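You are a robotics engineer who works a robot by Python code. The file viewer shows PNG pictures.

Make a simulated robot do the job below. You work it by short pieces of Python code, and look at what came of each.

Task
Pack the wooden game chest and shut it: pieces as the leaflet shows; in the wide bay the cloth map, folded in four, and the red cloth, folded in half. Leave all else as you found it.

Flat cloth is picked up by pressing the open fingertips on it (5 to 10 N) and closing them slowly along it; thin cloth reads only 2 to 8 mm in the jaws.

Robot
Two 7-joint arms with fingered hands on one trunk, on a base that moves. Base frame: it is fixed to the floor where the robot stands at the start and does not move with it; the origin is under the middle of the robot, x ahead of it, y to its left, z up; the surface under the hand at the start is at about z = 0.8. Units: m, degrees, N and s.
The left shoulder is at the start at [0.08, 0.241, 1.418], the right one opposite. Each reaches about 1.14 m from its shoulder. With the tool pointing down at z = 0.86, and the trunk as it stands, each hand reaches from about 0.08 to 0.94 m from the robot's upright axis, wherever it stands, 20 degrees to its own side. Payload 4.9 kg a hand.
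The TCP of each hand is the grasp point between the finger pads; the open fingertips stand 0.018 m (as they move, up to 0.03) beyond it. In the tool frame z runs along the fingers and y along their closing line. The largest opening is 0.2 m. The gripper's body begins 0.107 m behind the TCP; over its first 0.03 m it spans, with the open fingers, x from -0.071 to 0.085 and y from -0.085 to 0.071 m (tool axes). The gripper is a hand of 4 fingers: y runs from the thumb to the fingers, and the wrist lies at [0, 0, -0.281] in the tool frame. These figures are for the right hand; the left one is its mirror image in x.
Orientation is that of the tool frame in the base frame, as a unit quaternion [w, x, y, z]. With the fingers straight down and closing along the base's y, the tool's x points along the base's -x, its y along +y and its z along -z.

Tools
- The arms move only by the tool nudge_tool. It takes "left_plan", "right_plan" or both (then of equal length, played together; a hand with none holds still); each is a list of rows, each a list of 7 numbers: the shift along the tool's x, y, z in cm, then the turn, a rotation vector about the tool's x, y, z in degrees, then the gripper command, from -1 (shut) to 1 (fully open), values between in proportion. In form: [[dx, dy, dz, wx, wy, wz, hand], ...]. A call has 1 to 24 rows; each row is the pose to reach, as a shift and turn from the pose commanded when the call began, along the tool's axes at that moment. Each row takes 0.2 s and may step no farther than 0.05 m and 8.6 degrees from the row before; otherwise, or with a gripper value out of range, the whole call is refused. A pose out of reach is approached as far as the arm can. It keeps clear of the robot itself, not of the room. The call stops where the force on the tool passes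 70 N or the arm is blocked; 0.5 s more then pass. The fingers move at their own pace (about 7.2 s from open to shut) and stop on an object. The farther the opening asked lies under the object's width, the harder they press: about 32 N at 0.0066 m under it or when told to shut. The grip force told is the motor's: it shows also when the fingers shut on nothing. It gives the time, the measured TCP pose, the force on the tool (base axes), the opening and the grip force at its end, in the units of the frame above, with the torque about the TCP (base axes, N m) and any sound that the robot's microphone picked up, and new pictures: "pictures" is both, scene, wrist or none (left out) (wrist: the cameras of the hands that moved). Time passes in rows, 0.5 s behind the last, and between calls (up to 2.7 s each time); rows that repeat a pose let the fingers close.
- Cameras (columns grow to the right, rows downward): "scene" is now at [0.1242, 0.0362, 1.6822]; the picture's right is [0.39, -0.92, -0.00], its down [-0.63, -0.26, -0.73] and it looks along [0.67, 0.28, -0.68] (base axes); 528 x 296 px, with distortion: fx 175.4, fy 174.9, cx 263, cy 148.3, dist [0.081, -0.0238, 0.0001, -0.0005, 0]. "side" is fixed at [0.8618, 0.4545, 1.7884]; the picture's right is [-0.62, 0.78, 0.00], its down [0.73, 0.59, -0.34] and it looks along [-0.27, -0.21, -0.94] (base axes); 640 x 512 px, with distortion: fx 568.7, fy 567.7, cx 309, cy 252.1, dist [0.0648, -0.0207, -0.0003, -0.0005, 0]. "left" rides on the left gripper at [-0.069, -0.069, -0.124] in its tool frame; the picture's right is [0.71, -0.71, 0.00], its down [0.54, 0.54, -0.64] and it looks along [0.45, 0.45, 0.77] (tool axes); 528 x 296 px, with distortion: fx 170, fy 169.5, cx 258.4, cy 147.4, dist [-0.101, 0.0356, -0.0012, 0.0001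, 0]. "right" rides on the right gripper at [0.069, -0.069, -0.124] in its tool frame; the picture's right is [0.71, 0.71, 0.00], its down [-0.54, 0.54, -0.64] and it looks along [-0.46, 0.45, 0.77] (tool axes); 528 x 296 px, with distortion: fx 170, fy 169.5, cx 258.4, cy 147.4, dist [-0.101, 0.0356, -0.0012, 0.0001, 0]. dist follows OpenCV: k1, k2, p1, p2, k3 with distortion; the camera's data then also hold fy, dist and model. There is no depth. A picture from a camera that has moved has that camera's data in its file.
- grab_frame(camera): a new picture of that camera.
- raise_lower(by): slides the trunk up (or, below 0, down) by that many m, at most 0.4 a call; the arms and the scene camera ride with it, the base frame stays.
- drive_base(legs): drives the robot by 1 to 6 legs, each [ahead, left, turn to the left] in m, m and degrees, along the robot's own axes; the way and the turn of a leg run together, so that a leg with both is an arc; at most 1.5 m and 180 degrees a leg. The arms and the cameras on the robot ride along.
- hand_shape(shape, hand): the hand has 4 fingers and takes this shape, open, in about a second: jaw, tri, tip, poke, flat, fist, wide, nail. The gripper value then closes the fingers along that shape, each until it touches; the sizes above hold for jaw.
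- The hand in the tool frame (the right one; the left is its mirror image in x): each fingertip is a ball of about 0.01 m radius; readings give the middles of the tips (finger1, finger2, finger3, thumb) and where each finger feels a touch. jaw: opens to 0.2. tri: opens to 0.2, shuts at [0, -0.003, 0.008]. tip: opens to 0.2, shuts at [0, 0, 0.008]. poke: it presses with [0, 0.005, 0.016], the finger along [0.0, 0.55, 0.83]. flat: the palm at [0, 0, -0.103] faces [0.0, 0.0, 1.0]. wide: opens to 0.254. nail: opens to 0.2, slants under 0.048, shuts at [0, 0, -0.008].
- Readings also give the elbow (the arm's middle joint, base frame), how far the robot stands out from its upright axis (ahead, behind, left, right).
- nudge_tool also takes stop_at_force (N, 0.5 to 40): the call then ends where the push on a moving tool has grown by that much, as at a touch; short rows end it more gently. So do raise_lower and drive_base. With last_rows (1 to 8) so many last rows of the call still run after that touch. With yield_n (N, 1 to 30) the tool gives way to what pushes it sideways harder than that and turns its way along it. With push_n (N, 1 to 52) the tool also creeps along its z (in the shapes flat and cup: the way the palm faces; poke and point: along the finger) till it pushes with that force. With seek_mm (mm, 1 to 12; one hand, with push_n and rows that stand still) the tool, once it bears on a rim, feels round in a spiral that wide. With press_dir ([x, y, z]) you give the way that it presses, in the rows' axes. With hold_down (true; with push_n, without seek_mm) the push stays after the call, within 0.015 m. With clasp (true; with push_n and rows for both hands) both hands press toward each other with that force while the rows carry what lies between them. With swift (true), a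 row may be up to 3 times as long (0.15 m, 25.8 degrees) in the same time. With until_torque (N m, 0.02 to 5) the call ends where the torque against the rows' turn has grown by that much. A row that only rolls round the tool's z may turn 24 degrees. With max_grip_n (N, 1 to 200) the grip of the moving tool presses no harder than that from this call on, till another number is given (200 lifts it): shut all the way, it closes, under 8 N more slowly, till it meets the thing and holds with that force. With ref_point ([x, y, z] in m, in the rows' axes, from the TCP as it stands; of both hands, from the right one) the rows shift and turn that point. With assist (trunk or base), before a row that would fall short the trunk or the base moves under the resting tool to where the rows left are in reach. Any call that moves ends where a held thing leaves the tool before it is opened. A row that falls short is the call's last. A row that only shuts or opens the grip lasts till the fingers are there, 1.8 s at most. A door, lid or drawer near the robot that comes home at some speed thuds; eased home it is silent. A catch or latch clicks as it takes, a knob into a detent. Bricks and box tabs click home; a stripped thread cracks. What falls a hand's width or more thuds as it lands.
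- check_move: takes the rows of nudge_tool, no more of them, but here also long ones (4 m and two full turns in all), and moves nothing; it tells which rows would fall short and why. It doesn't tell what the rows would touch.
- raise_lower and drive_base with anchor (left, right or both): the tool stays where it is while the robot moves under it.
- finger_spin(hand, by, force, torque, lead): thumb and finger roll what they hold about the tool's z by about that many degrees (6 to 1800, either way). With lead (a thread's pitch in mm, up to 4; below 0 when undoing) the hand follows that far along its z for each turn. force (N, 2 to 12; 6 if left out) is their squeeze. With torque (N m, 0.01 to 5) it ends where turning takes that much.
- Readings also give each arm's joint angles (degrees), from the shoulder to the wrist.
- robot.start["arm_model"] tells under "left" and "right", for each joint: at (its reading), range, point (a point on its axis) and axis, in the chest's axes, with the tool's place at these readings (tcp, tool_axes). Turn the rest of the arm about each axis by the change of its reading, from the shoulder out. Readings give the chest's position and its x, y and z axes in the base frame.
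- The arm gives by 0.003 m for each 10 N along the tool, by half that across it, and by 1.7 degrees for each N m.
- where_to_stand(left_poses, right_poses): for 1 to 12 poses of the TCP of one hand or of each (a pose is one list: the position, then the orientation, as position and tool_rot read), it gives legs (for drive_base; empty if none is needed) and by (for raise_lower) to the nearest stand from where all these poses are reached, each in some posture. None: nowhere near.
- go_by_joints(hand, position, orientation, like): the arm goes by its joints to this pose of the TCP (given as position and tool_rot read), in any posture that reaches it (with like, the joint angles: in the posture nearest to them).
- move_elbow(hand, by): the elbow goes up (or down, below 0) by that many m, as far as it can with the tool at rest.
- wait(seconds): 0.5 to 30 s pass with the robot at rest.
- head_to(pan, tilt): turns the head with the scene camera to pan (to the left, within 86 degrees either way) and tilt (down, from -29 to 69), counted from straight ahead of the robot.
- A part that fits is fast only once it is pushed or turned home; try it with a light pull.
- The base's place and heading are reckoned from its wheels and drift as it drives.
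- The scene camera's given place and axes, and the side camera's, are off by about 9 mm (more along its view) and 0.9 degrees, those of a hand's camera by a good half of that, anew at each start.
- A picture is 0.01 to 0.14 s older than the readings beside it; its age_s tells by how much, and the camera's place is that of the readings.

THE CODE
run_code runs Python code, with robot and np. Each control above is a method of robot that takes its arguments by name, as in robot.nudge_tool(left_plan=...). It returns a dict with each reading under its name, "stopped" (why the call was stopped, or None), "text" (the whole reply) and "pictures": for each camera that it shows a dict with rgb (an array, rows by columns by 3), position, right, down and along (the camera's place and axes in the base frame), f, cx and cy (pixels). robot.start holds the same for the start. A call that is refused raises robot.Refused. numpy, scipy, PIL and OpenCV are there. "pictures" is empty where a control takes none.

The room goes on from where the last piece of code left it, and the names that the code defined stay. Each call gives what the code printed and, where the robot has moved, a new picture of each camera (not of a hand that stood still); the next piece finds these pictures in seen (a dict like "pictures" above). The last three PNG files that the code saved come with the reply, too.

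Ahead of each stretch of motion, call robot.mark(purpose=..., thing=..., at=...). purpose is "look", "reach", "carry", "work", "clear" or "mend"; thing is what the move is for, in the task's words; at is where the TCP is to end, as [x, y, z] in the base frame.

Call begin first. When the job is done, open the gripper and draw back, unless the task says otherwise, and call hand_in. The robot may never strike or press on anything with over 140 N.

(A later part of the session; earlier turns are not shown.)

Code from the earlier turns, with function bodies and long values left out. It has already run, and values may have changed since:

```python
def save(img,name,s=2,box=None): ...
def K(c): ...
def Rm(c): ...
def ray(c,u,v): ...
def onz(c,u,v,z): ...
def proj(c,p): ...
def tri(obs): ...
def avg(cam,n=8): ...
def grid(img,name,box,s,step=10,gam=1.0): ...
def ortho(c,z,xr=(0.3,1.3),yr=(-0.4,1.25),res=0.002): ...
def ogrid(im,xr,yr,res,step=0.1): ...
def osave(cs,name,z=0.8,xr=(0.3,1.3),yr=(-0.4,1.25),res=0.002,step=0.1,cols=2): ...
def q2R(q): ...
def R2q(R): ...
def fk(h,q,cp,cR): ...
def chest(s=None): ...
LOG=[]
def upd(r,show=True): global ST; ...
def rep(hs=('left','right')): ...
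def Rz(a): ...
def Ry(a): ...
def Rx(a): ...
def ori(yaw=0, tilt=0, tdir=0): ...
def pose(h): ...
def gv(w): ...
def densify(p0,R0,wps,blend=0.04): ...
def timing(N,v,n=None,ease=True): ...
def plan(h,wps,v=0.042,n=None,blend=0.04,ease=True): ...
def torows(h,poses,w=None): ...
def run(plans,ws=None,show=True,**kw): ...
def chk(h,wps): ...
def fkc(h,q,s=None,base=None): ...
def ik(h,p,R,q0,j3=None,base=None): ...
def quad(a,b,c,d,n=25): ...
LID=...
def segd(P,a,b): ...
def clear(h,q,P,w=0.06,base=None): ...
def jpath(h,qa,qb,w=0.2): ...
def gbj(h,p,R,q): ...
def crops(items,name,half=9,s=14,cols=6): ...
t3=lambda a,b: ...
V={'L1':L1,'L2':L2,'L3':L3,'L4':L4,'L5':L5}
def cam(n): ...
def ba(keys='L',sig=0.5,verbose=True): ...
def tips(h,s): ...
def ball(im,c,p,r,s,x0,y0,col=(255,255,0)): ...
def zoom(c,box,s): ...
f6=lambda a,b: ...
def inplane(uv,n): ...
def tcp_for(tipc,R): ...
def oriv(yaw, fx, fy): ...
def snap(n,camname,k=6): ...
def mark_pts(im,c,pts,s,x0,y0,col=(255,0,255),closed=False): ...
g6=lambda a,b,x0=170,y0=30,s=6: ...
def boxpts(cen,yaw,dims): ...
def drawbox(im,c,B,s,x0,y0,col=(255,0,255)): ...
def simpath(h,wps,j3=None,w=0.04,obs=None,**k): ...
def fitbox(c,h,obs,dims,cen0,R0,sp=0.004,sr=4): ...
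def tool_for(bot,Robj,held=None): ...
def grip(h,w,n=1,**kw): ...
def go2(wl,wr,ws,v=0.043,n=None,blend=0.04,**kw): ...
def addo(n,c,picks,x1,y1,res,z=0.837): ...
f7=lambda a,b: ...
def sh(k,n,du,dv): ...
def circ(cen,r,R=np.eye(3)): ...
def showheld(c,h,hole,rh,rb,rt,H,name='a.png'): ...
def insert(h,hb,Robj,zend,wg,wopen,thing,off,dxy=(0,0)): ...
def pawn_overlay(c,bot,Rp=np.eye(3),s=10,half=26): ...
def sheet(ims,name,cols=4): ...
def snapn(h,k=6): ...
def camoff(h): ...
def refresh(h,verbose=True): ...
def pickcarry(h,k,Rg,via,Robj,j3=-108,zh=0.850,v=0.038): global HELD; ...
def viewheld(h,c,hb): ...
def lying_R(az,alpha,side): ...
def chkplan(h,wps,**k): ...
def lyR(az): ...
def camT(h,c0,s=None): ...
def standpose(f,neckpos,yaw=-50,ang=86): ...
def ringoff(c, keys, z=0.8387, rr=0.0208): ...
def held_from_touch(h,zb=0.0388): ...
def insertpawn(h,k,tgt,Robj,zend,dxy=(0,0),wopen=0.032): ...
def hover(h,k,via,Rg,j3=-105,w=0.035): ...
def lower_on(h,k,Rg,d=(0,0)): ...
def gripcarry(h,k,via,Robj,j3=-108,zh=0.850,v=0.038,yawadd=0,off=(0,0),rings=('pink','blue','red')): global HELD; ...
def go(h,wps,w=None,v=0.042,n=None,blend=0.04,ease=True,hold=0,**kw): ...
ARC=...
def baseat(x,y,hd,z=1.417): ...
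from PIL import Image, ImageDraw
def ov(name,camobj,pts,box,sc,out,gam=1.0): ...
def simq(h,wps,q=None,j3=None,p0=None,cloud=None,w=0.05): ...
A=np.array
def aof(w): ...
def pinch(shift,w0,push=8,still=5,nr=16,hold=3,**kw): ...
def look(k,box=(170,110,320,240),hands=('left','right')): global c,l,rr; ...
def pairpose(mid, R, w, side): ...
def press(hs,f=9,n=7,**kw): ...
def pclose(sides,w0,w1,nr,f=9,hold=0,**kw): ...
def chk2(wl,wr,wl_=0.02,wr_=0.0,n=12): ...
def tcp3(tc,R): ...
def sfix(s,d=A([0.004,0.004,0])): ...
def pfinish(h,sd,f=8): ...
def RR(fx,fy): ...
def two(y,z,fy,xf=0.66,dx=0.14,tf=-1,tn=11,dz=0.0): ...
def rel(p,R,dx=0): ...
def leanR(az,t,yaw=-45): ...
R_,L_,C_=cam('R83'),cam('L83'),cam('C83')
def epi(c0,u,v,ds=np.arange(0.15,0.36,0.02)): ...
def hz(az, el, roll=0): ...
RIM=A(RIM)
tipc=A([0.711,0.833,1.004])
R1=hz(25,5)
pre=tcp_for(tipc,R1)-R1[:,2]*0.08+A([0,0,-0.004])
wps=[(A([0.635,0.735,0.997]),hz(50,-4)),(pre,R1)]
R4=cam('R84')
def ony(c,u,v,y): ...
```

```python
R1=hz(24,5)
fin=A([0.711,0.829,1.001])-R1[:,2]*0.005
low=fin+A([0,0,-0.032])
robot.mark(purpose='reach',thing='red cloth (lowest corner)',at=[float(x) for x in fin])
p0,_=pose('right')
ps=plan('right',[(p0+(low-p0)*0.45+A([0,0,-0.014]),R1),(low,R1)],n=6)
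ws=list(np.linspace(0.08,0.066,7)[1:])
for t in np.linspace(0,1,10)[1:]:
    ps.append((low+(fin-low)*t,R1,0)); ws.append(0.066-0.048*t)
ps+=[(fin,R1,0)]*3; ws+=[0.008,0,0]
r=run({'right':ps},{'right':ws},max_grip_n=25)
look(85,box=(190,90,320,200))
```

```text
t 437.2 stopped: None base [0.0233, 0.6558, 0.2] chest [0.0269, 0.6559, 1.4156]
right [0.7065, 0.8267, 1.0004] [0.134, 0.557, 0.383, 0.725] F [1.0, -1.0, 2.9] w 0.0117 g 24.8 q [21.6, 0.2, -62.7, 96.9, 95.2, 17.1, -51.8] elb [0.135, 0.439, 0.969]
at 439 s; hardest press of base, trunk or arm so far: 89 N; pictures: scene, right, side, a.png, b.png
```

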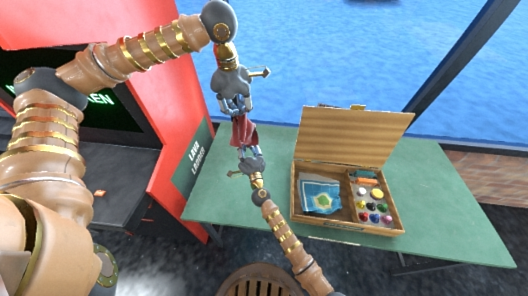

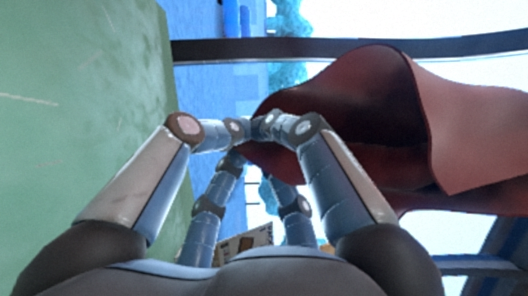

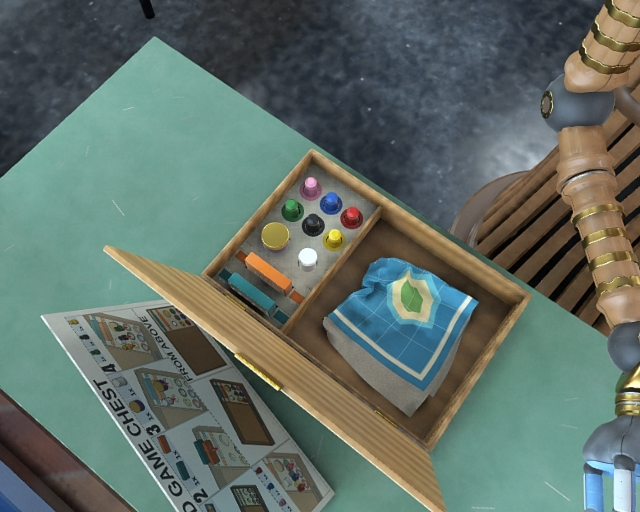

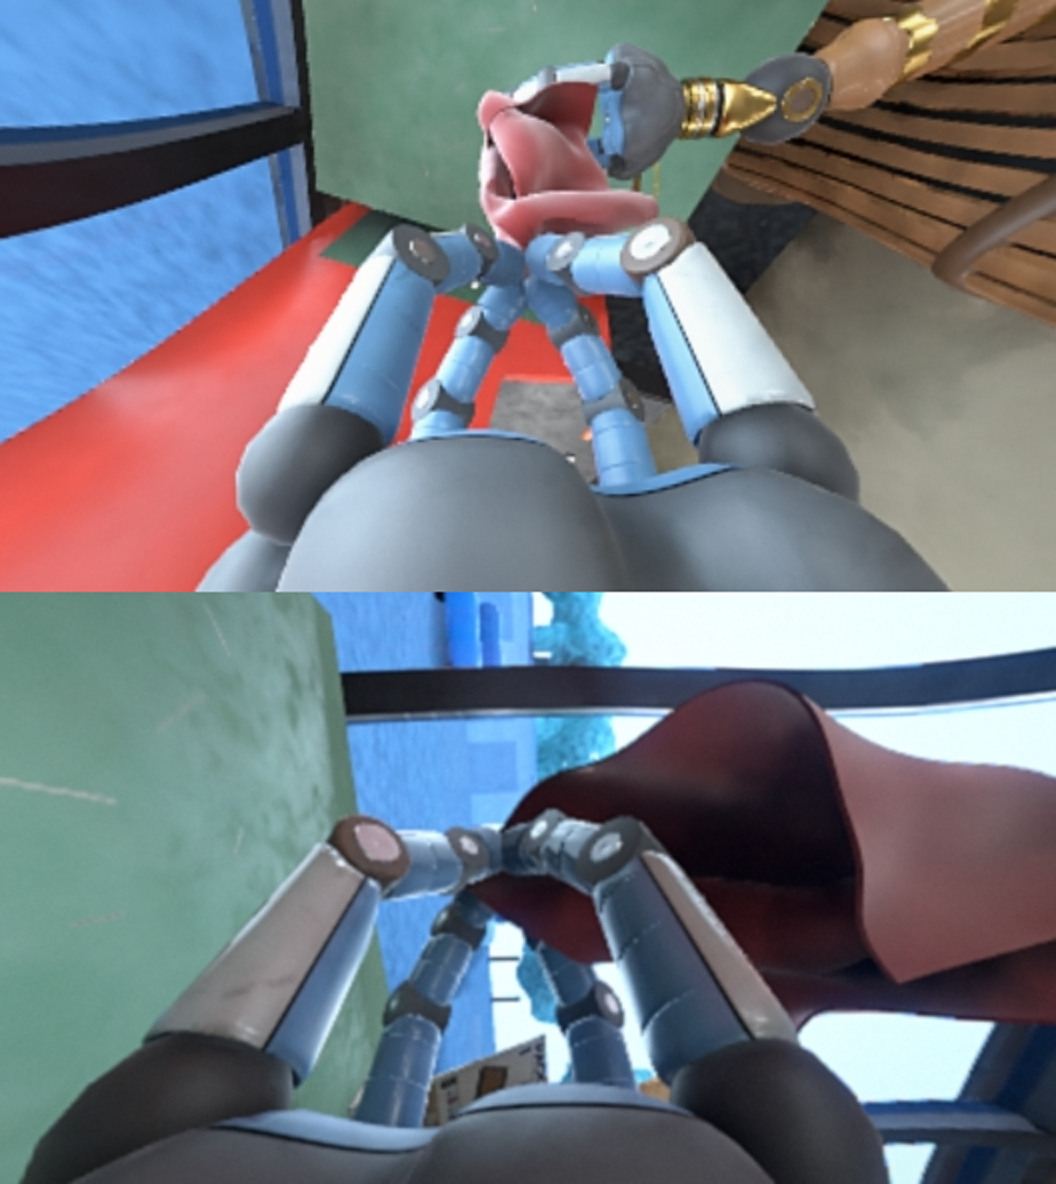

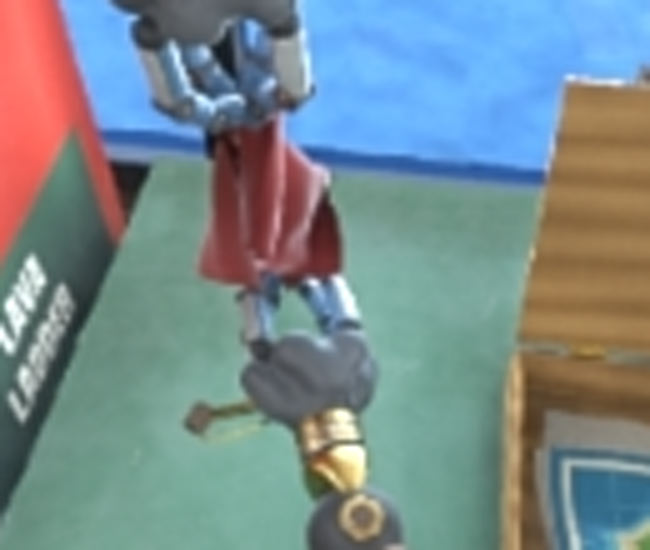

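```python
print([l for l in LOG[-1].split('\n') if 'touch' in l or 'tips' in l])
grid(V['C85']['rgb'],'a.png',(0,0,260,220),4,20)
grid(V['R80']['rgb'],'b.png',(200,0,528,200),3,20)
grid(V['R83']['rgb'],'c.png',(300,0,528,160),4,20)
print(ARC.min(0),ARC.max(0))
```

```text
['left_fingertips: [[-0.0117, 0.0016, 0.0023], [0.0023, 0.0088, 0.0018], [0.0079, -0.003, -0.0005], [-0.0005, -0.0148, 0.0042]]', 'right_fingertips: [[0.0101, -0.0015, 0.0048], [-0.0015, 0.0099, 0.0048], [-0.0123, 0.0008, 0.0058], [0.0, -0.0121, 0.0054]]']
[0.39 1.15 0.7 ] [1.15 1.8  1.9 ]
at 439 s; hardest press of base, trunk or arm so far: 89 N; pictures: a.png, b.png, c.png
```

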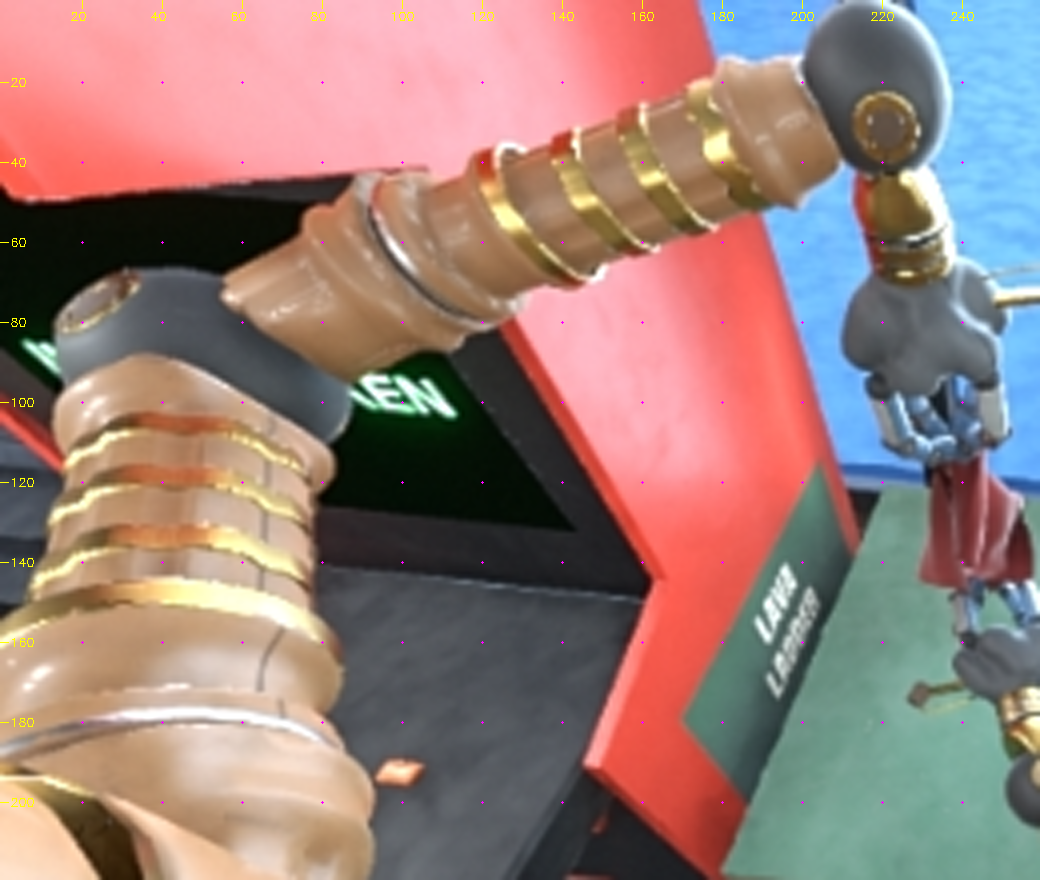

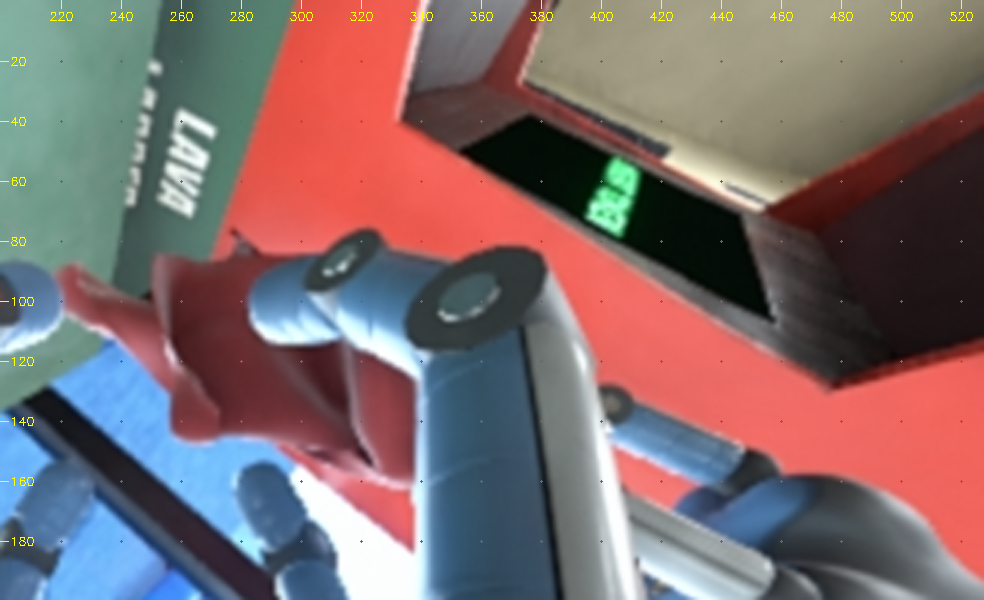

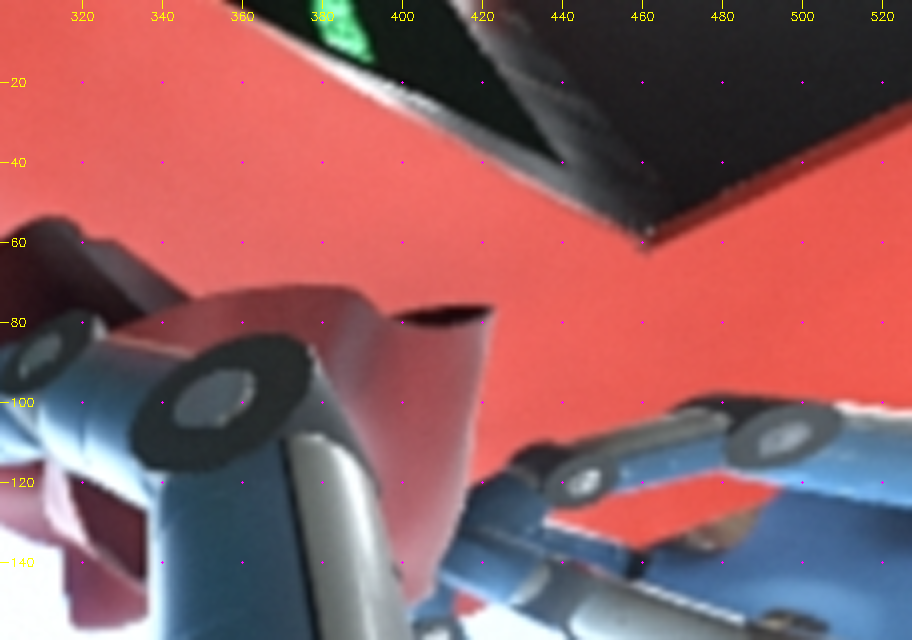

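```python
C5=cam('C85')
for y in (1.15,):
    for uv in [(105,42),(163,144),(147,191),(126,80)]: print('C',uv,ony(C5,*uv,y).round(3))
    for uv in [(462,62),(527,28)]: print('R83',uv,ony(R_,*uv,y).round(3))
    for uv in [(477,129),(333,40),(527,115)]: print('R80',uv,ony(cam('R80'),*uv,y).round(3))
print(tri([(R_,462,62),(cam('R80'),477,129)]), tri([(C5,163,144),(cam('R80'),333,40)]))
```

```text
C (105, 42) [0.605 1.15  1.472]
C (163, 144) [0.575 1.15  1.097]
C (147, 191) [0.394 1.15  1.024]
C (126, 80) [0.595 1.15  1.372]
R83 (462, 62) [0.623 1.15  1.446]
R83 (527, 28) [0.559 1.15  1.461]
R80 (477, 129) [0.621 1.15  1.453]
R80 (333, 40) [0.601 1.15  1.057]
R80 (527, 115) [0.573 1.15  1.467]
(array([0.62721913, 1.17407099, 1.46435139]), [array([ 0.2, -0.2]), array([-0.3,  0.2])]) (array([0.61019703, 1.19091283, 1.04706849]), [array([-0. ,  0.4]), array([0. , 0.6])])
at 439 s; hardest press of base, trunk or arm so far: 89 N; pictures: none, as the robot has not moved
```

```python
OV=[[x,y,1.455+(0.627-x)*0.25] for x in np.arange(0.36,0.64,0.03) for y in np.arange(1.15,1.6,0.04)]
ARC2=np.vstack([ARC,OV])
def handpts(h,p,R,w=0.02):
    sx=-1 if h=='left' else 1
    S=[(p+R@[sx*.069,-.069,-.124],0.024),(p+R@[sx*.05,-.05,-.16],0.02)]
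    for z in (-0.135,-0.17): S.append((p+R[:,2]*z,0.072))
    for z in (-0.22,-0.28): S.append((p+R[:,2]*z,0.05))
    r=w/2+.01
    for a,b in [(1,0),(0,1),(-1,0),(0,-1)]:
        S+=[(p+R@[r*a,r*b,.006],0.011),(p+R@[(r+0.025)*a,(r+0.025)*b,-.012],0.012),(p+R@[(r*0.7+0.045)*a,(r*0.7+0.045)*b,-.035],0.014),(p+R@[(r*0.35+0.05)*a,(r*0.35+0.05)*b,-.075],0.014)]
    return S
def hh(pl,Rl,pr,Rr,wl=0.02,wr=0.02):
    return min(np.linalg.norm(a-b)-ra-rb for a,ra in handpts('left',pl,Rl,wl) for b,rb in handpts('right',pr,Rr,wr))
pl,Rl=pose('left')
wl=[(A([0.635,0.835,1.235]),oriv(-38,8,0)),(A([0.61,0.84,1.215]),oriv(-50,10,-4)),(A([0.59,0.835,1.205]),oriv(-62,12,-10))]
wr=[(A([0.665,0.71,1.045]),hz(52,-22)),(A([0.61,0.625,1.14]),hz(72,-52)),(A([0.585,0.61,1.265]),oriv(-45,20,8))]
PL=plan('left',wl,n=20);PR=plan('right',wr,n=20)
for a,b in zip(PL,PR): print(a[0].round(3),b[0].round(3),round(np.linalg.norm(a[0]-b[0]),3),round(hh(a[0],a[1],b[0],b[1]),3))
simq('left',wl,cloud=ARC2);simq('right',wr,cloud=np.vstack([RIM,LID]))
chk2(wl,wr,0,0,20)
```

```text
[0.652 0.834 1.254] [0.703 0.818 1.004] 0.256 0.178
[0.648 0.834 1.25 ] [0.697 0.799 1.011] 0.246 0.165
[0.644 0.834 1.245] [0.69  0.781 1.018] 0.238 0.152
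[0.64  0.835 1.241] [0.684 0.763 1.025] 0.232 0.143
[0.636 0.835 1.237] [0.677 0.744 1.032] 0.228 0.137
[0.632 0.836 1.234] [0.671 0.726 1.039] 0.227 0.134
[0.628 0.836 1.23 ] [0.663 0.709 1.049] 0.224 0.132
[0.625 0.837 1.227] [0.655 0.694 1.063] 0.22 0.129
[0.621 0.838 1.224] [0.645 0.68  1.079] 0.216 0.124
[0.617 0.838 1.221] [0.636 0.665 1.095] 0.215 0.123
[0.614 0.839 1.219] [0.627 0.651 1.111] 0.217 0.126
[0.611 0.839 1.216] [0.618 0.637 1.127] 0.221 0.132
[0.607 0.839 1.214] [0.61  0.627 1.145] 0.223 0.126
[0.604 0.838 1.212] [0.605 0.622 1.164] 0.221 0.115
[0.601 0.838 1.211] [0.601 0.62  1.184] 0.22 0.103
[0.599 0.837 1.209] [0.597 0.617 1.205] 0.22 0.095
[0.596 0.836 1.208] [0.593 0.615 1.225] 0.222 0.089
[0.593 0.836 1.206] [0.589 0.612 1.245] 0.227 0.086
[0.591 0.835 1.205] [0.586 0.611 1.259] 0.231 0.086
[0.59  0.835 1.205] [0.585 0.61  1.265] 0.233 0.086
[0.635 0.835 1.235] q [  49.   87.  -75.  120.   88. -102.  122.] elb [0.43 1.2  1.41] wr [0.59 0.84 1.52] e 0.0 {'up': 0.032, 'fore': 0.014}
[0.61  0.84  1.215] q [ 54.  84. -75. 126.  85. -98. 110.] elb [0.4  1.23 1.38] wr [0.56 0.87 1.49] e 0.0 {'up': 0.066, 'fore': 0.036}
[0.59  0.835 1.205] q [ 58.  80. -75. 131.  84. -94.  97.] elb [0.37 1.25 1.35] wr [0.53 0.89 1.48] e 0.0 {'fore': 0.055}
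[0.665 0.71  1.045] q [-107.  -46.   56.  124.  164.   23.  -83.] elb [0.22 0.13 1.09] wr [0.43 0.49 1.08] e 8.449 {}
[0.61  0.625 1.14 ] q [-107.  -66.   51.  140.  164.   33.  -84.] elb [0.25 0.04 1.21] wr [0.37 0.44 1.15] e 22.46 {}
[0.585 0.61  1.265] q [-107.  -13.   65.  147.  164.   97. -172.] elb [0.16 0.35 0.98] wr [0.33 0.59 1.27] e 24.764 {}
right hand would fall short: row 13, 14, 15, 16, 17, 18, 19, 20 (row 13: joint 2, 5 at its end (1 is at the shoulder); short by 0.022 m and 6.0 degrees; another posture of the arm reaches the last pose; with assist the robot looks for a place from which the rows are in reach)
at 439 s; hardest press of base, trunk or arm so far: 89 N; pictures: scene, side
```

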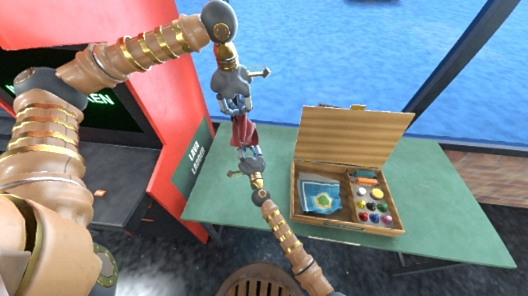

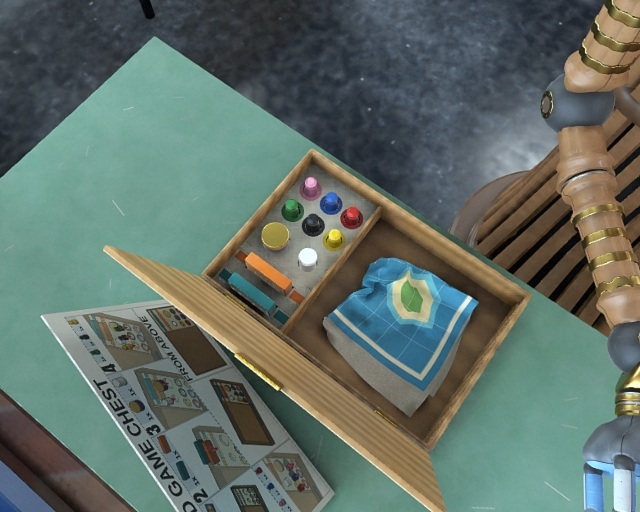

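```python
opts={
'a':[(A([0.68,0.745,1.02]),hz(60,6)),(A([0.635,0.655,1.10]),hz(80,-28)),(A([0.585,0.61,1.265]),oriv(-45,20,8))],
'b':[(A([0.68,0.745,1.02]),hz(65,8)),(A([0.635,0.655,1.10]),hz(85,-20)),(A([0.585,0.61,1.265]),oriv(-45,20,25))],
'c':[(A([0.68,0.745,1.02]),hz(65,8)),(A([0.635,0.655,1.10]),hz(85,-20)),(A([0.585,0.61,1.265]),hz(80,-50))]}
for k,wr in opts.items():
    print(k); 
    try: chk2(wl,wr,0,0,24)
    except Exception as e: print(e)
    simq('right',wr,j3=-75,cloud=np.vstack([RIM,LID]))
```

```text
a
every row is in reach
[0.68  0.745 1.02 ] q [ 72.  -9. -75. 101.  82. -58. -38.] elb [0.12 0.48 0.97] wr [0.53 0.5  1.  ] e 0.0 {'fore': 0.056, 'wr': 0.066, 'body': 0.057}
[0.635 0.655 1.1  ] q [ 58.  35. -75. 117.  79. -72.   7.] elb [0.27 0.21 1.05] wr [0.59 0.41 1.24] e 0.0 {}
[0.585 0.61  1.265] q [ 39.  94. -75. 131.  82. -92.  46.] elb [0.47 0.17 1.46] wr [0.48 0.58 1.53] e 0.0 {}
b
right hand would fall short: row 19, 20, 21, 22, 23, 24 (row 19: the arm would meet the robot's body; short by 0.019 m and 5.0 degrees; another posture of the arm reaches the last pose; with assist the robot looks for a place from which the rows are in reach)
[0.68  0.745 1.02 ] q [ 63.   3. -75.  97.  96. -52. -41.] elb [0.15 0.4  0.97] wr [0.55 0.49 0.99] e 0.0 {'fore': 0.047, 'wr': 0.06, 'body': 0.05}
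[0.635 0.655 1.1  ] q [ 60.  33. -75. 112.  90. -70.  -5.] elb [0.26 0.22 1.05] wr [0.61 0.39 1.2 ] e 0.0 {}
[0.585 0.61  1.265] q [ 50.  89. -75. 135.  83. -75.  36.] elb [0.42 0.1  1.42] wr [0.49 0.49 1.51] e 0.0 {}
c
right hand would fall short: row 20, 22, 23, 24 (row 20: the arm would meet the robot's body; short by 0.007 m and 1.0 degrees; another posture of the arm reaches the last pose; with assist the robot looks for a place from which the rows are in reach)
[0.68  0.745 1.02 ] q [ 63.   3. -75.  97.  96. -52. -41.] elb [0.15 0.4  0.97] wr [0.55 0.49 0.99] e 0.0 {'fore': 0.047, 'wr': 0.06, 'body': 0.05}
[0.635 0.655 1.1  ] q [ 60.  33. -75. 112.  90. -70.  -5.] elb [0.26 0.22 1.05] wr [0.61 0.39 1.2 ] e 0.0 {}
[0.585 0.61  1.265] q [ 55.  82. -75. 128.  98. -67.  37.] elb [0.39 0.07 1.37] wr [0.55 0.43 1.49] e 0.0 {}
at 439 s; hardest press of base, trunk or arm so far: 89 N; pictures: scene, side
```

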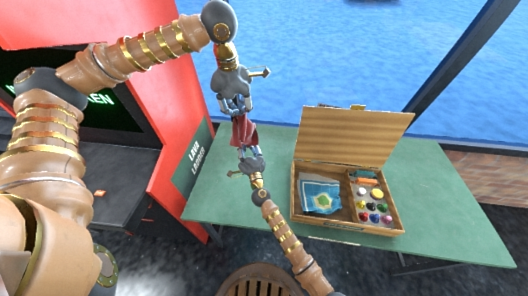

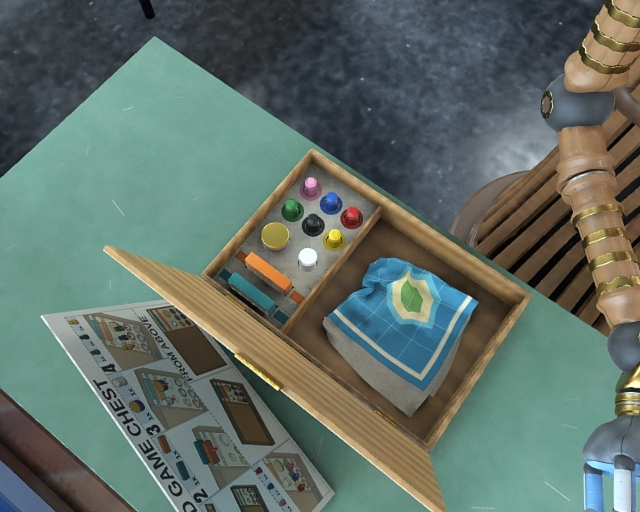

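```python
wr=[(A([0.68,0.745,1.032]),hz(60,4)),(A([0.64,0.655,1.11]),hz(80,-30)),(A([0.60,0.615,1.275]),oriv(-45,20,6))]
wl=[(A([0.635,0.835,1.235]),oriv(-38,8,0)),(A([0.61,0.838,1.215]),oriv(-50,10,-4)),(A([0.595,0.83,1.205]),oriv(-62,12,-10))]
res=robot.check_move(left_plan=torows('left',plan('left',wl,n=24),0),right_plan=torows('right',plan('right',wr,n=24),0))['text'].split('\n')[0]; print(res)
if res.startswith('every'):
    robot.mark(purpose='work',thing='red cloth (hang it from one corner)',at=[0.60,0.615,1.275])
    r=go2(wl,wr,{'left':0,'right':0},n=24)
    look(86,box=(170,20,340,200))
```

```text
every row is in reach
t 446.7 stopped: None base [0.0233, 0.6558, 0.2] chest [0.0278, 0.6546, 1.4158]
left [0.5965, 0.8292, 1.2049] [0.131, 0.517, 0.846, -0.019] F [-0.6, -2.1, 1.6] w 0.0212 g 25.2 q [57.0, 83.4, -76.8, 130.5, 85.0, -91.3, 99.1] elb [0.378, 1.246, 1.374]
right [0.5988, 0.6147, 1.2749] [0.142, 0.368, 0.912, 0.117] F [1.3, 0.1, 0.1] w 0.0117 g 25.0 q [40.1, 108.0, -81.5, 128.9, 88.7, -78.9, 46.1] elb [0.452, 0.171, 1.56]
at 447 s; hardest press of base, trunk or arm so far: 89 N; pictures: scene, right, left, side, a.png, b.png
```

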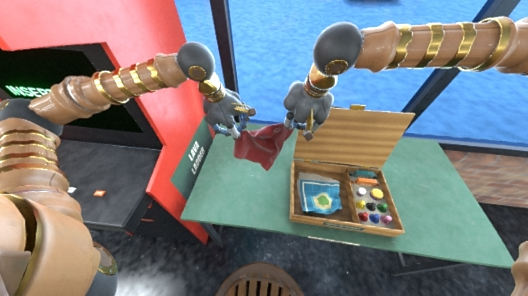

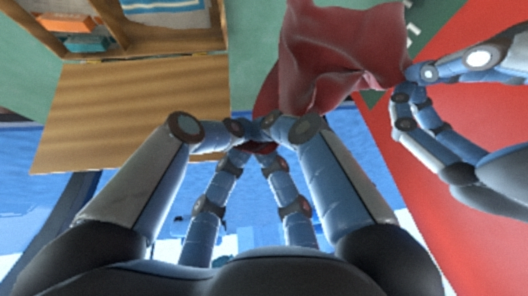

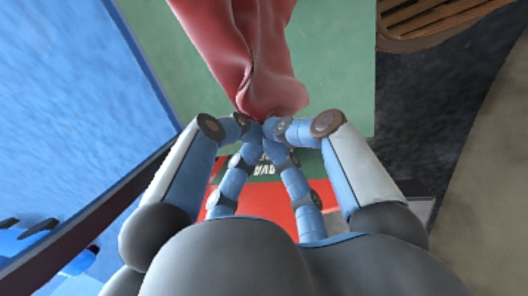

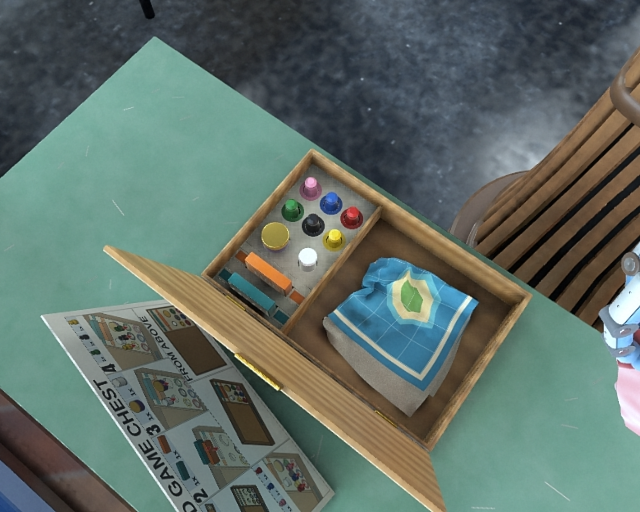

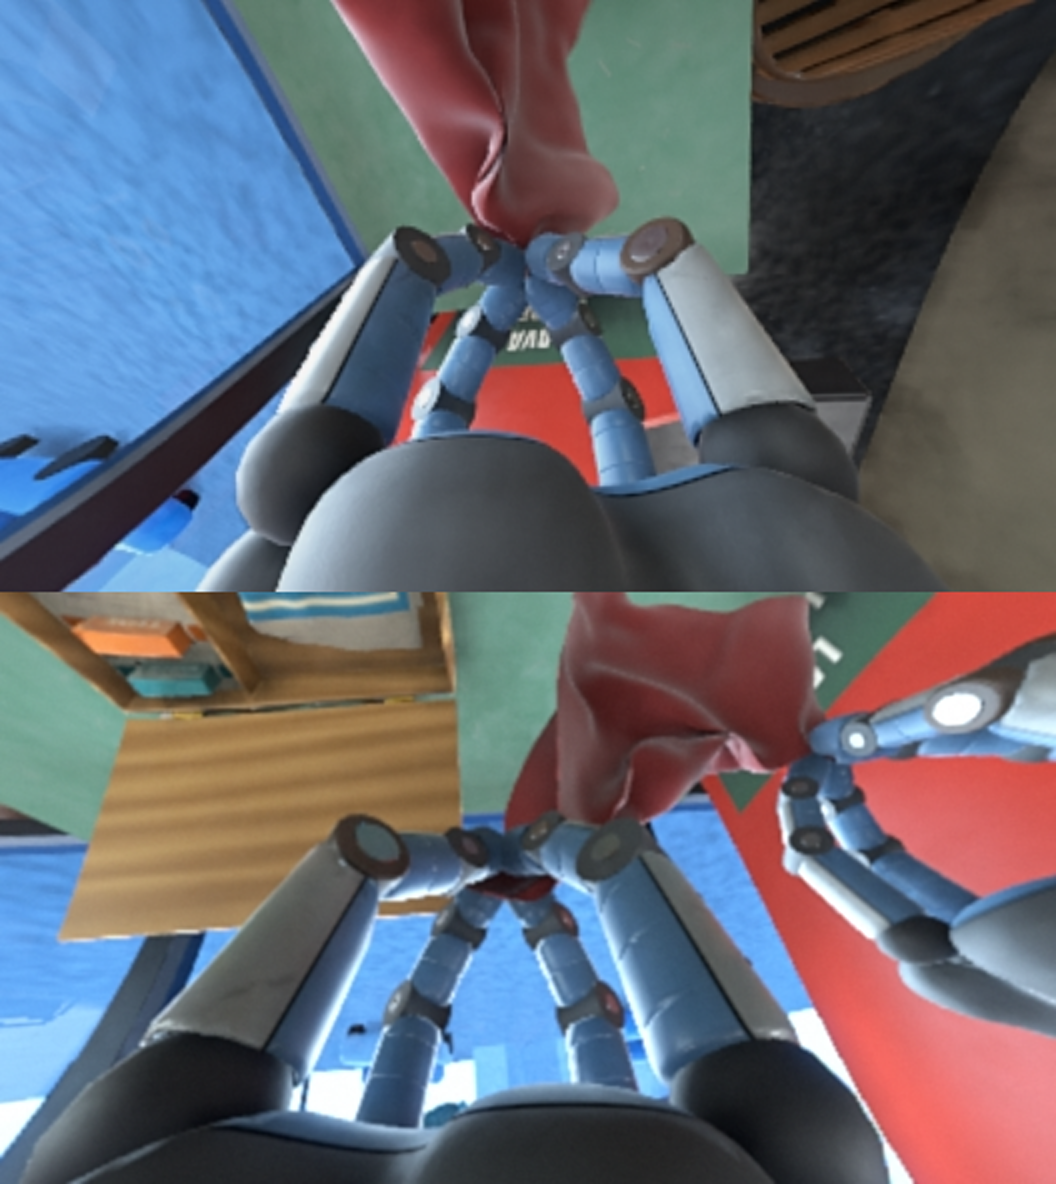

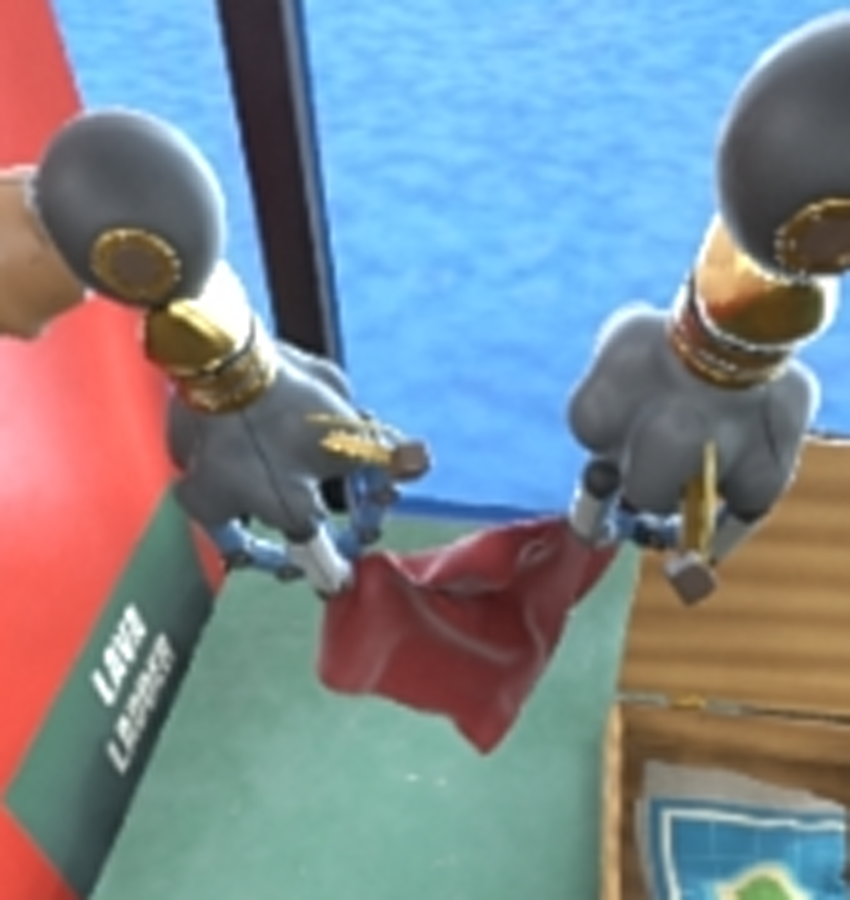

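```python
hzL=lambda az,el: hz(az,el,-90)
pl,Rl=pose('left'); pr,Rr=pose('right')
for az in (-35,-50,-65):
    wl=[(A([0.575,0.86,1.17]),Rl),(A([0.54,0.865,1.09]),hzL(az-5,-40)),(A([0.515,0.84,1.03]),hzL(az,-3))]
    wr=[(A([0.60,0.68,1.28]),oriv(-45,20,6))]
    print(az); simq('left',wl,cloud=ARC2); 
    try: chk2(wl,wr,0.07,0,22)
    except Exception as e: print(e)
```

```text
-35
[0.575 0.86  1.17 ] q [ 64.  80. -81. 134.  82. -90.  95.] elb [0.33 1.27 1.35] wr [0.51 0.91 1.44] e 0.0 {'fore': 0.067}
[0.54  0.865 1.09 ] q [  99.   65. -110.  146.   52.  -51.   56.] elb [0.07 1.29 1.21] wr [0.37 1.01 1.27] e 0.0 {}
[0.515 0.84  1.03 ] q [ 104.   66. -147.  133.  -93.  -21.  172.] elb [0.03 1.28 1.2 ] wr [0.28 1.   1.05] e 1.253 {}
left hand would fall short: row 11 (row 11: joint 4 at its end (1 is at the shoulder); short by 0.005 m and 2.0 degrees; another posture of the arm reaches the last pose; with assist the robot looks for a place from which the rows are in reach)
-50
[0.575 0.86  1.17 ] q [ 64.  80. -81. 134.  82. -90.  95.] elb [0.33 1.27 1.35] wr [0.51 0.91 1.44] e 0.0 {'fore': 0.067}
[0.54  0.865 1.09 ] q [  98.   62. -104.  139.   75.  -54.   28.] elb [0.08 1.29 1.2 ] wr [0.42 1.05 1.27] e 0.0 {}
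[0.515 0.84  1.03 ] q [ 107.   62. -135.  124.  164.  -19.  -81.] elb [0.02 1.27 1.18] wr [0.35 1.06 1.05] e 1.249 {'fore': 0.045, 'wr': 0.045}
every row is in reach
-65
[0.575 0.86  1.17 ] q [ 64.  80. -81. 134.  82. -90.  95.] elb [0.33 1.27 1.35] wr [0.51 0.91 1.44] e 0.0 {'fore': 0.067}
[0.54  0.865 1.09 ] q [ 94.  58. -96. 130.  91. -65.   7.] elb [0.12 1.27 1.17] wr [0.47 1.08 1.27] e 0.0 {}
[0.515 0.84  1.03 ] q [ 107.   56. -126.  117.  142.  -40.  -59.] elb [0.03 1.25 1.15] wr [0.4  1.1  1.04] e 0.0 {'fore': -0.005, 'wr': -0.001}
every row is in reach
at 447 s; hardest press of base, trunk or arm so far: 89 N; pictures: scene, side
```

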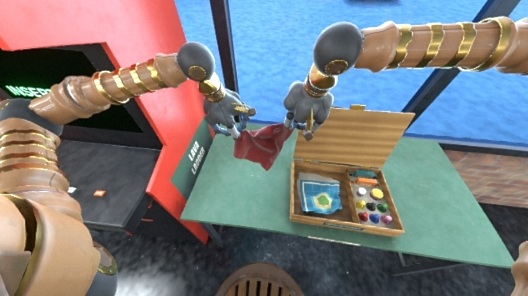

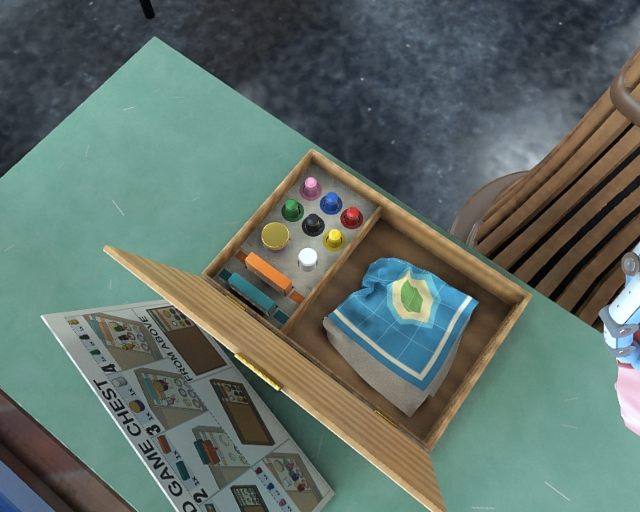

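```python
pl,Rl=pose('left'); pr,Rr=pose('right')
wl=[(A([0.58,0.84,1.185]),oriv(-90,14,-20)),(A([0.56,0.80,1.11]),hzL(-60,-42))]
wr=[(A([0.60,0.62,1.30]),oriv(-45,20,6))]
simq('left',wl,cloud=ARC2)
PL=[(pl,Rl,0)]*4+plan('left',wl,n=14); PR=plan('right',wr,n=6); PR+= [PR[-1]]*12
ws=[0.04,0.05,0.06,0.07]+[0.075]*14
res=robot.check_move(left_plan=torows('left',PL,ws),right_plan=torows('right',PR,0))['text'].split('\n')[0]; print(res)
print(min(hh(a[0],a[1],b[0],b[1],0.075) for a,b in zip(PL,PR)))
if res.startswith('every'):
    robot.mark(purpose='reach',thing='red cloth (let go, then its next corner)',at=[0.56,0.80,1.11])
    r=run({'left':PL,'right':PR},{'left':ws,'right':0})
```

```text
[0.58  0.84  1.185] q [ 67.  76. -79. 133.  84. -83.  61.] elb [0.31 1.28 1.32] wr [0.52 0.94 1.44] e 0.0 {'fore': 0.074}
[0.56 0.8  1.11] q [ 85.  57. -96. 138.  72. -63.  34.] elb [0.17 1.26 1.17] wr [0.46 0.99 1.3 ] e 0.0 {}
every row is in reach
0.06509251304699788
t 451.1 stopped: None base [0.0233, 0.6558, 0.2] chest [0.0266, 0.655, 1.4157]
left [0.5599, 0.8004, 1.1097] [0.406, 0.722, 0.557, -0.055] F [0.1, -2.3, 0.0] w 0.0752 g 0.0 q [85.1, 57.1, -96.0, 139.3, 70.8, -62.9, 35.6] elb [0.175, 1.263, 1.169]
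right [0.6, 0.6202, 1.3001] [0.143, 0.367, 0.912, 0.113] F [0.9, -0.8, -0.2] w 0.0117 g 24.6 q [39.3, 109.3, -79.0, 126.9, 91.5, -80.8, 44.9] elb [0.452, 0.178, 1.571]
at 451 s; hardest press of base, trunk or arm so far: 89 N; pictures: scene, right, left, side
```

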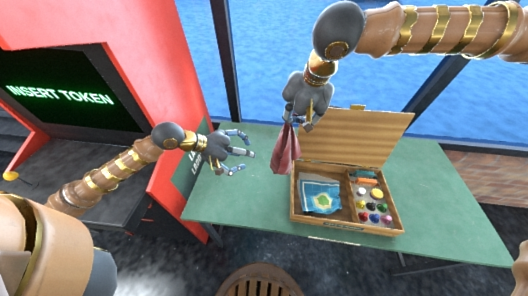

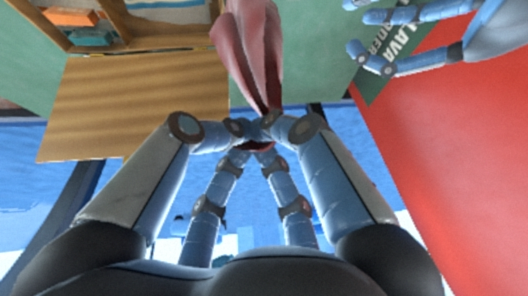

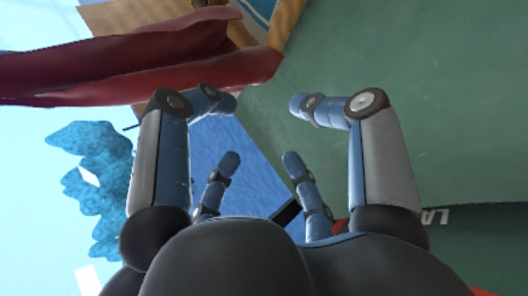

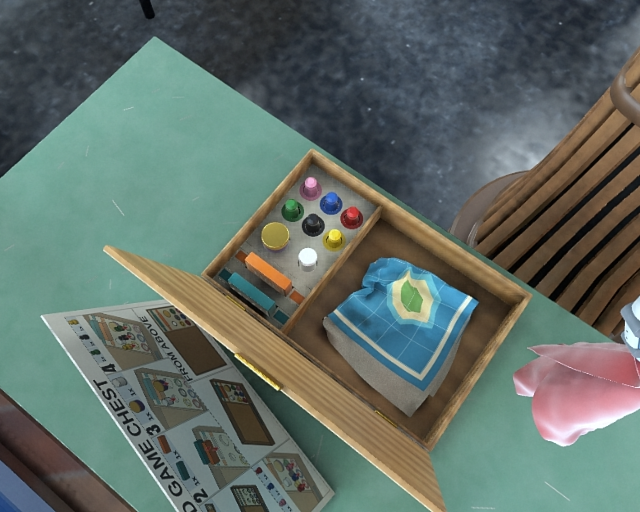

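```python
look(87)
s=sfix(snap('S87','side',4))
def up(img,box,s,gam=1.0,step=10):
    grid(img,'t.png',box,s,step,gam); return np.array(Image.open('t.png'))
def hs(ims):
    H=max(i.shape[0] for i in ims); return np.hstack([np.pad(i,((0,H-i.shape[0]),(0,0),(0,0))) for i in ims])
a=up(V['S87']['rgb'],(500,320,640,460),5); b=up(V['C87']['rgb'],(260,110,310,185),9,0.8)
c_=up(V['L87']['rgb'],(0,0,320,130),4,0.65,20); d=up(V['R87']['rgb'],(195,0,305,130),7,0.8)
Image.fromarray(hs([a,b])).save('a.png'); Image.fromarray(c_).save('b.png'); Image.fromarray(d).save('c.png')
```

```text
at 456 s; hardest press of base, trunk or arm so far: 89 N; pictures: a.png, b.png, c.png
```

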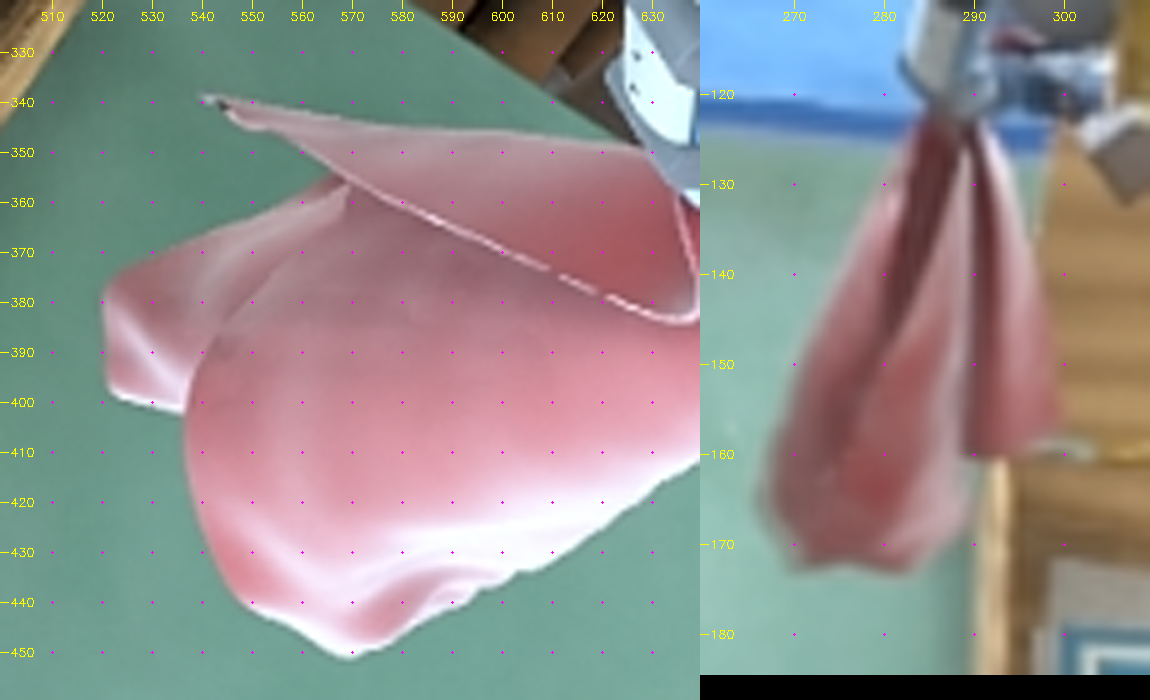

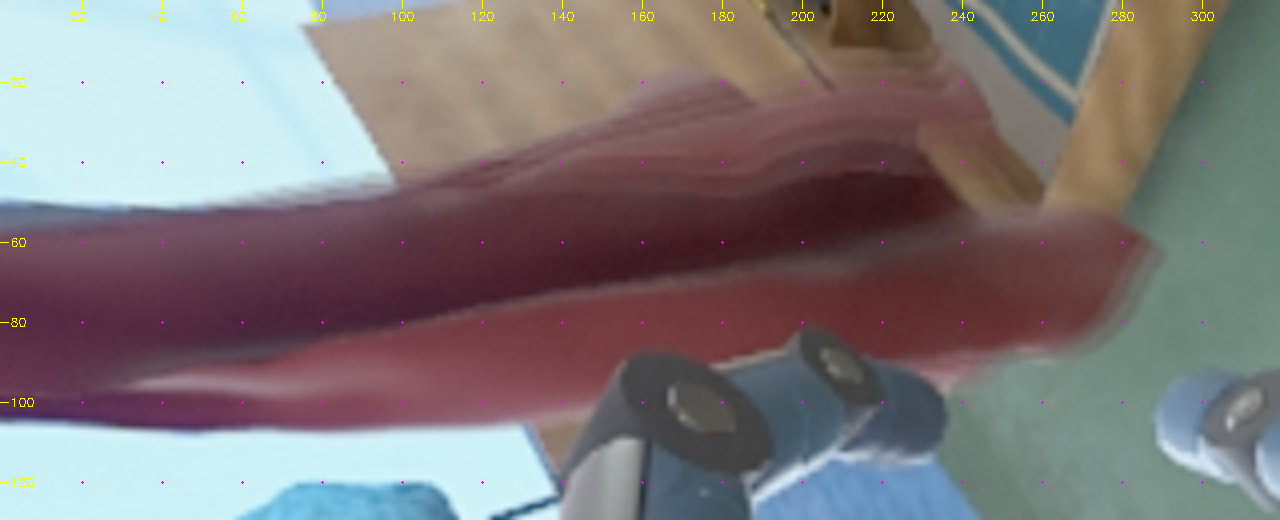

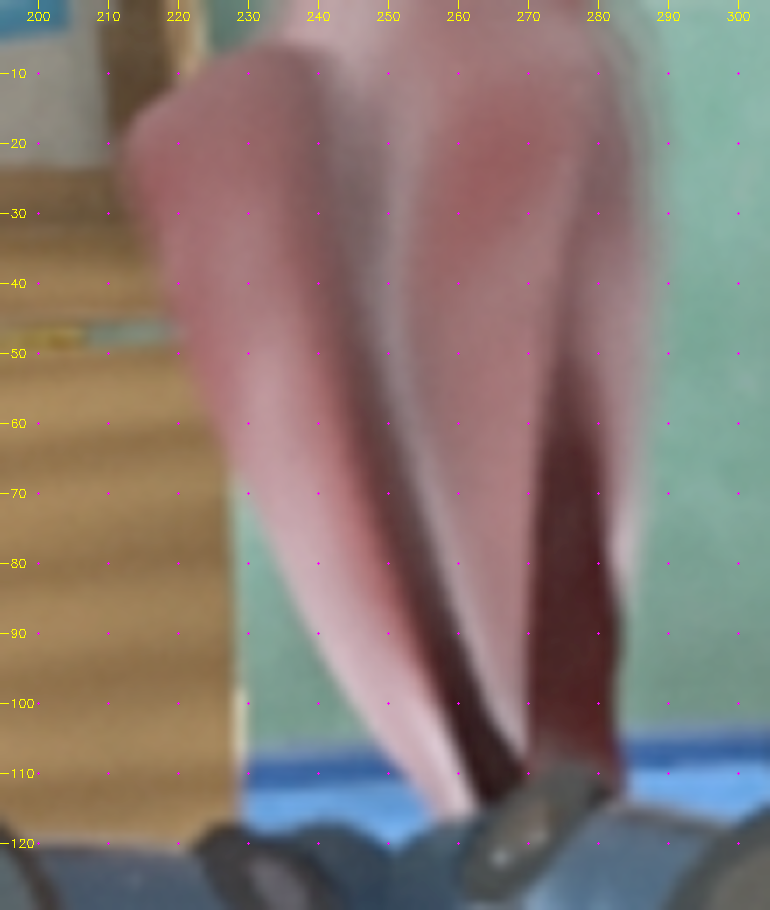

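```python
def quad(k,bs=(500,320,640,470),bc=(255,110,310,185),bl=(0,0,320,130),br=(195,0,305,130)):
    global s
    look(k); s=sfix(snap(f'S{k}','side',2))
    a=up(V[f'S{k}']['rgb'],bs,5); b=up(V[f'C{k}']['rgb'],bc,9,0.8)
    c_=up(V[f'L{k}']['rgb'],bl,4,0.65,20); d=up(V[f'R{k}']['rgb'],br,7,0.8)
    Image.fromarray(hs([a,b])).save('a.png'); Image.fromarray(c_).save('b.png'); Image.fromarray(d).save('c.png')
quad(88)
```

```text
at 456 s; hardest press of base, trunk or arm so far: 89 N; pictures: a.png, b.png, c.png
```

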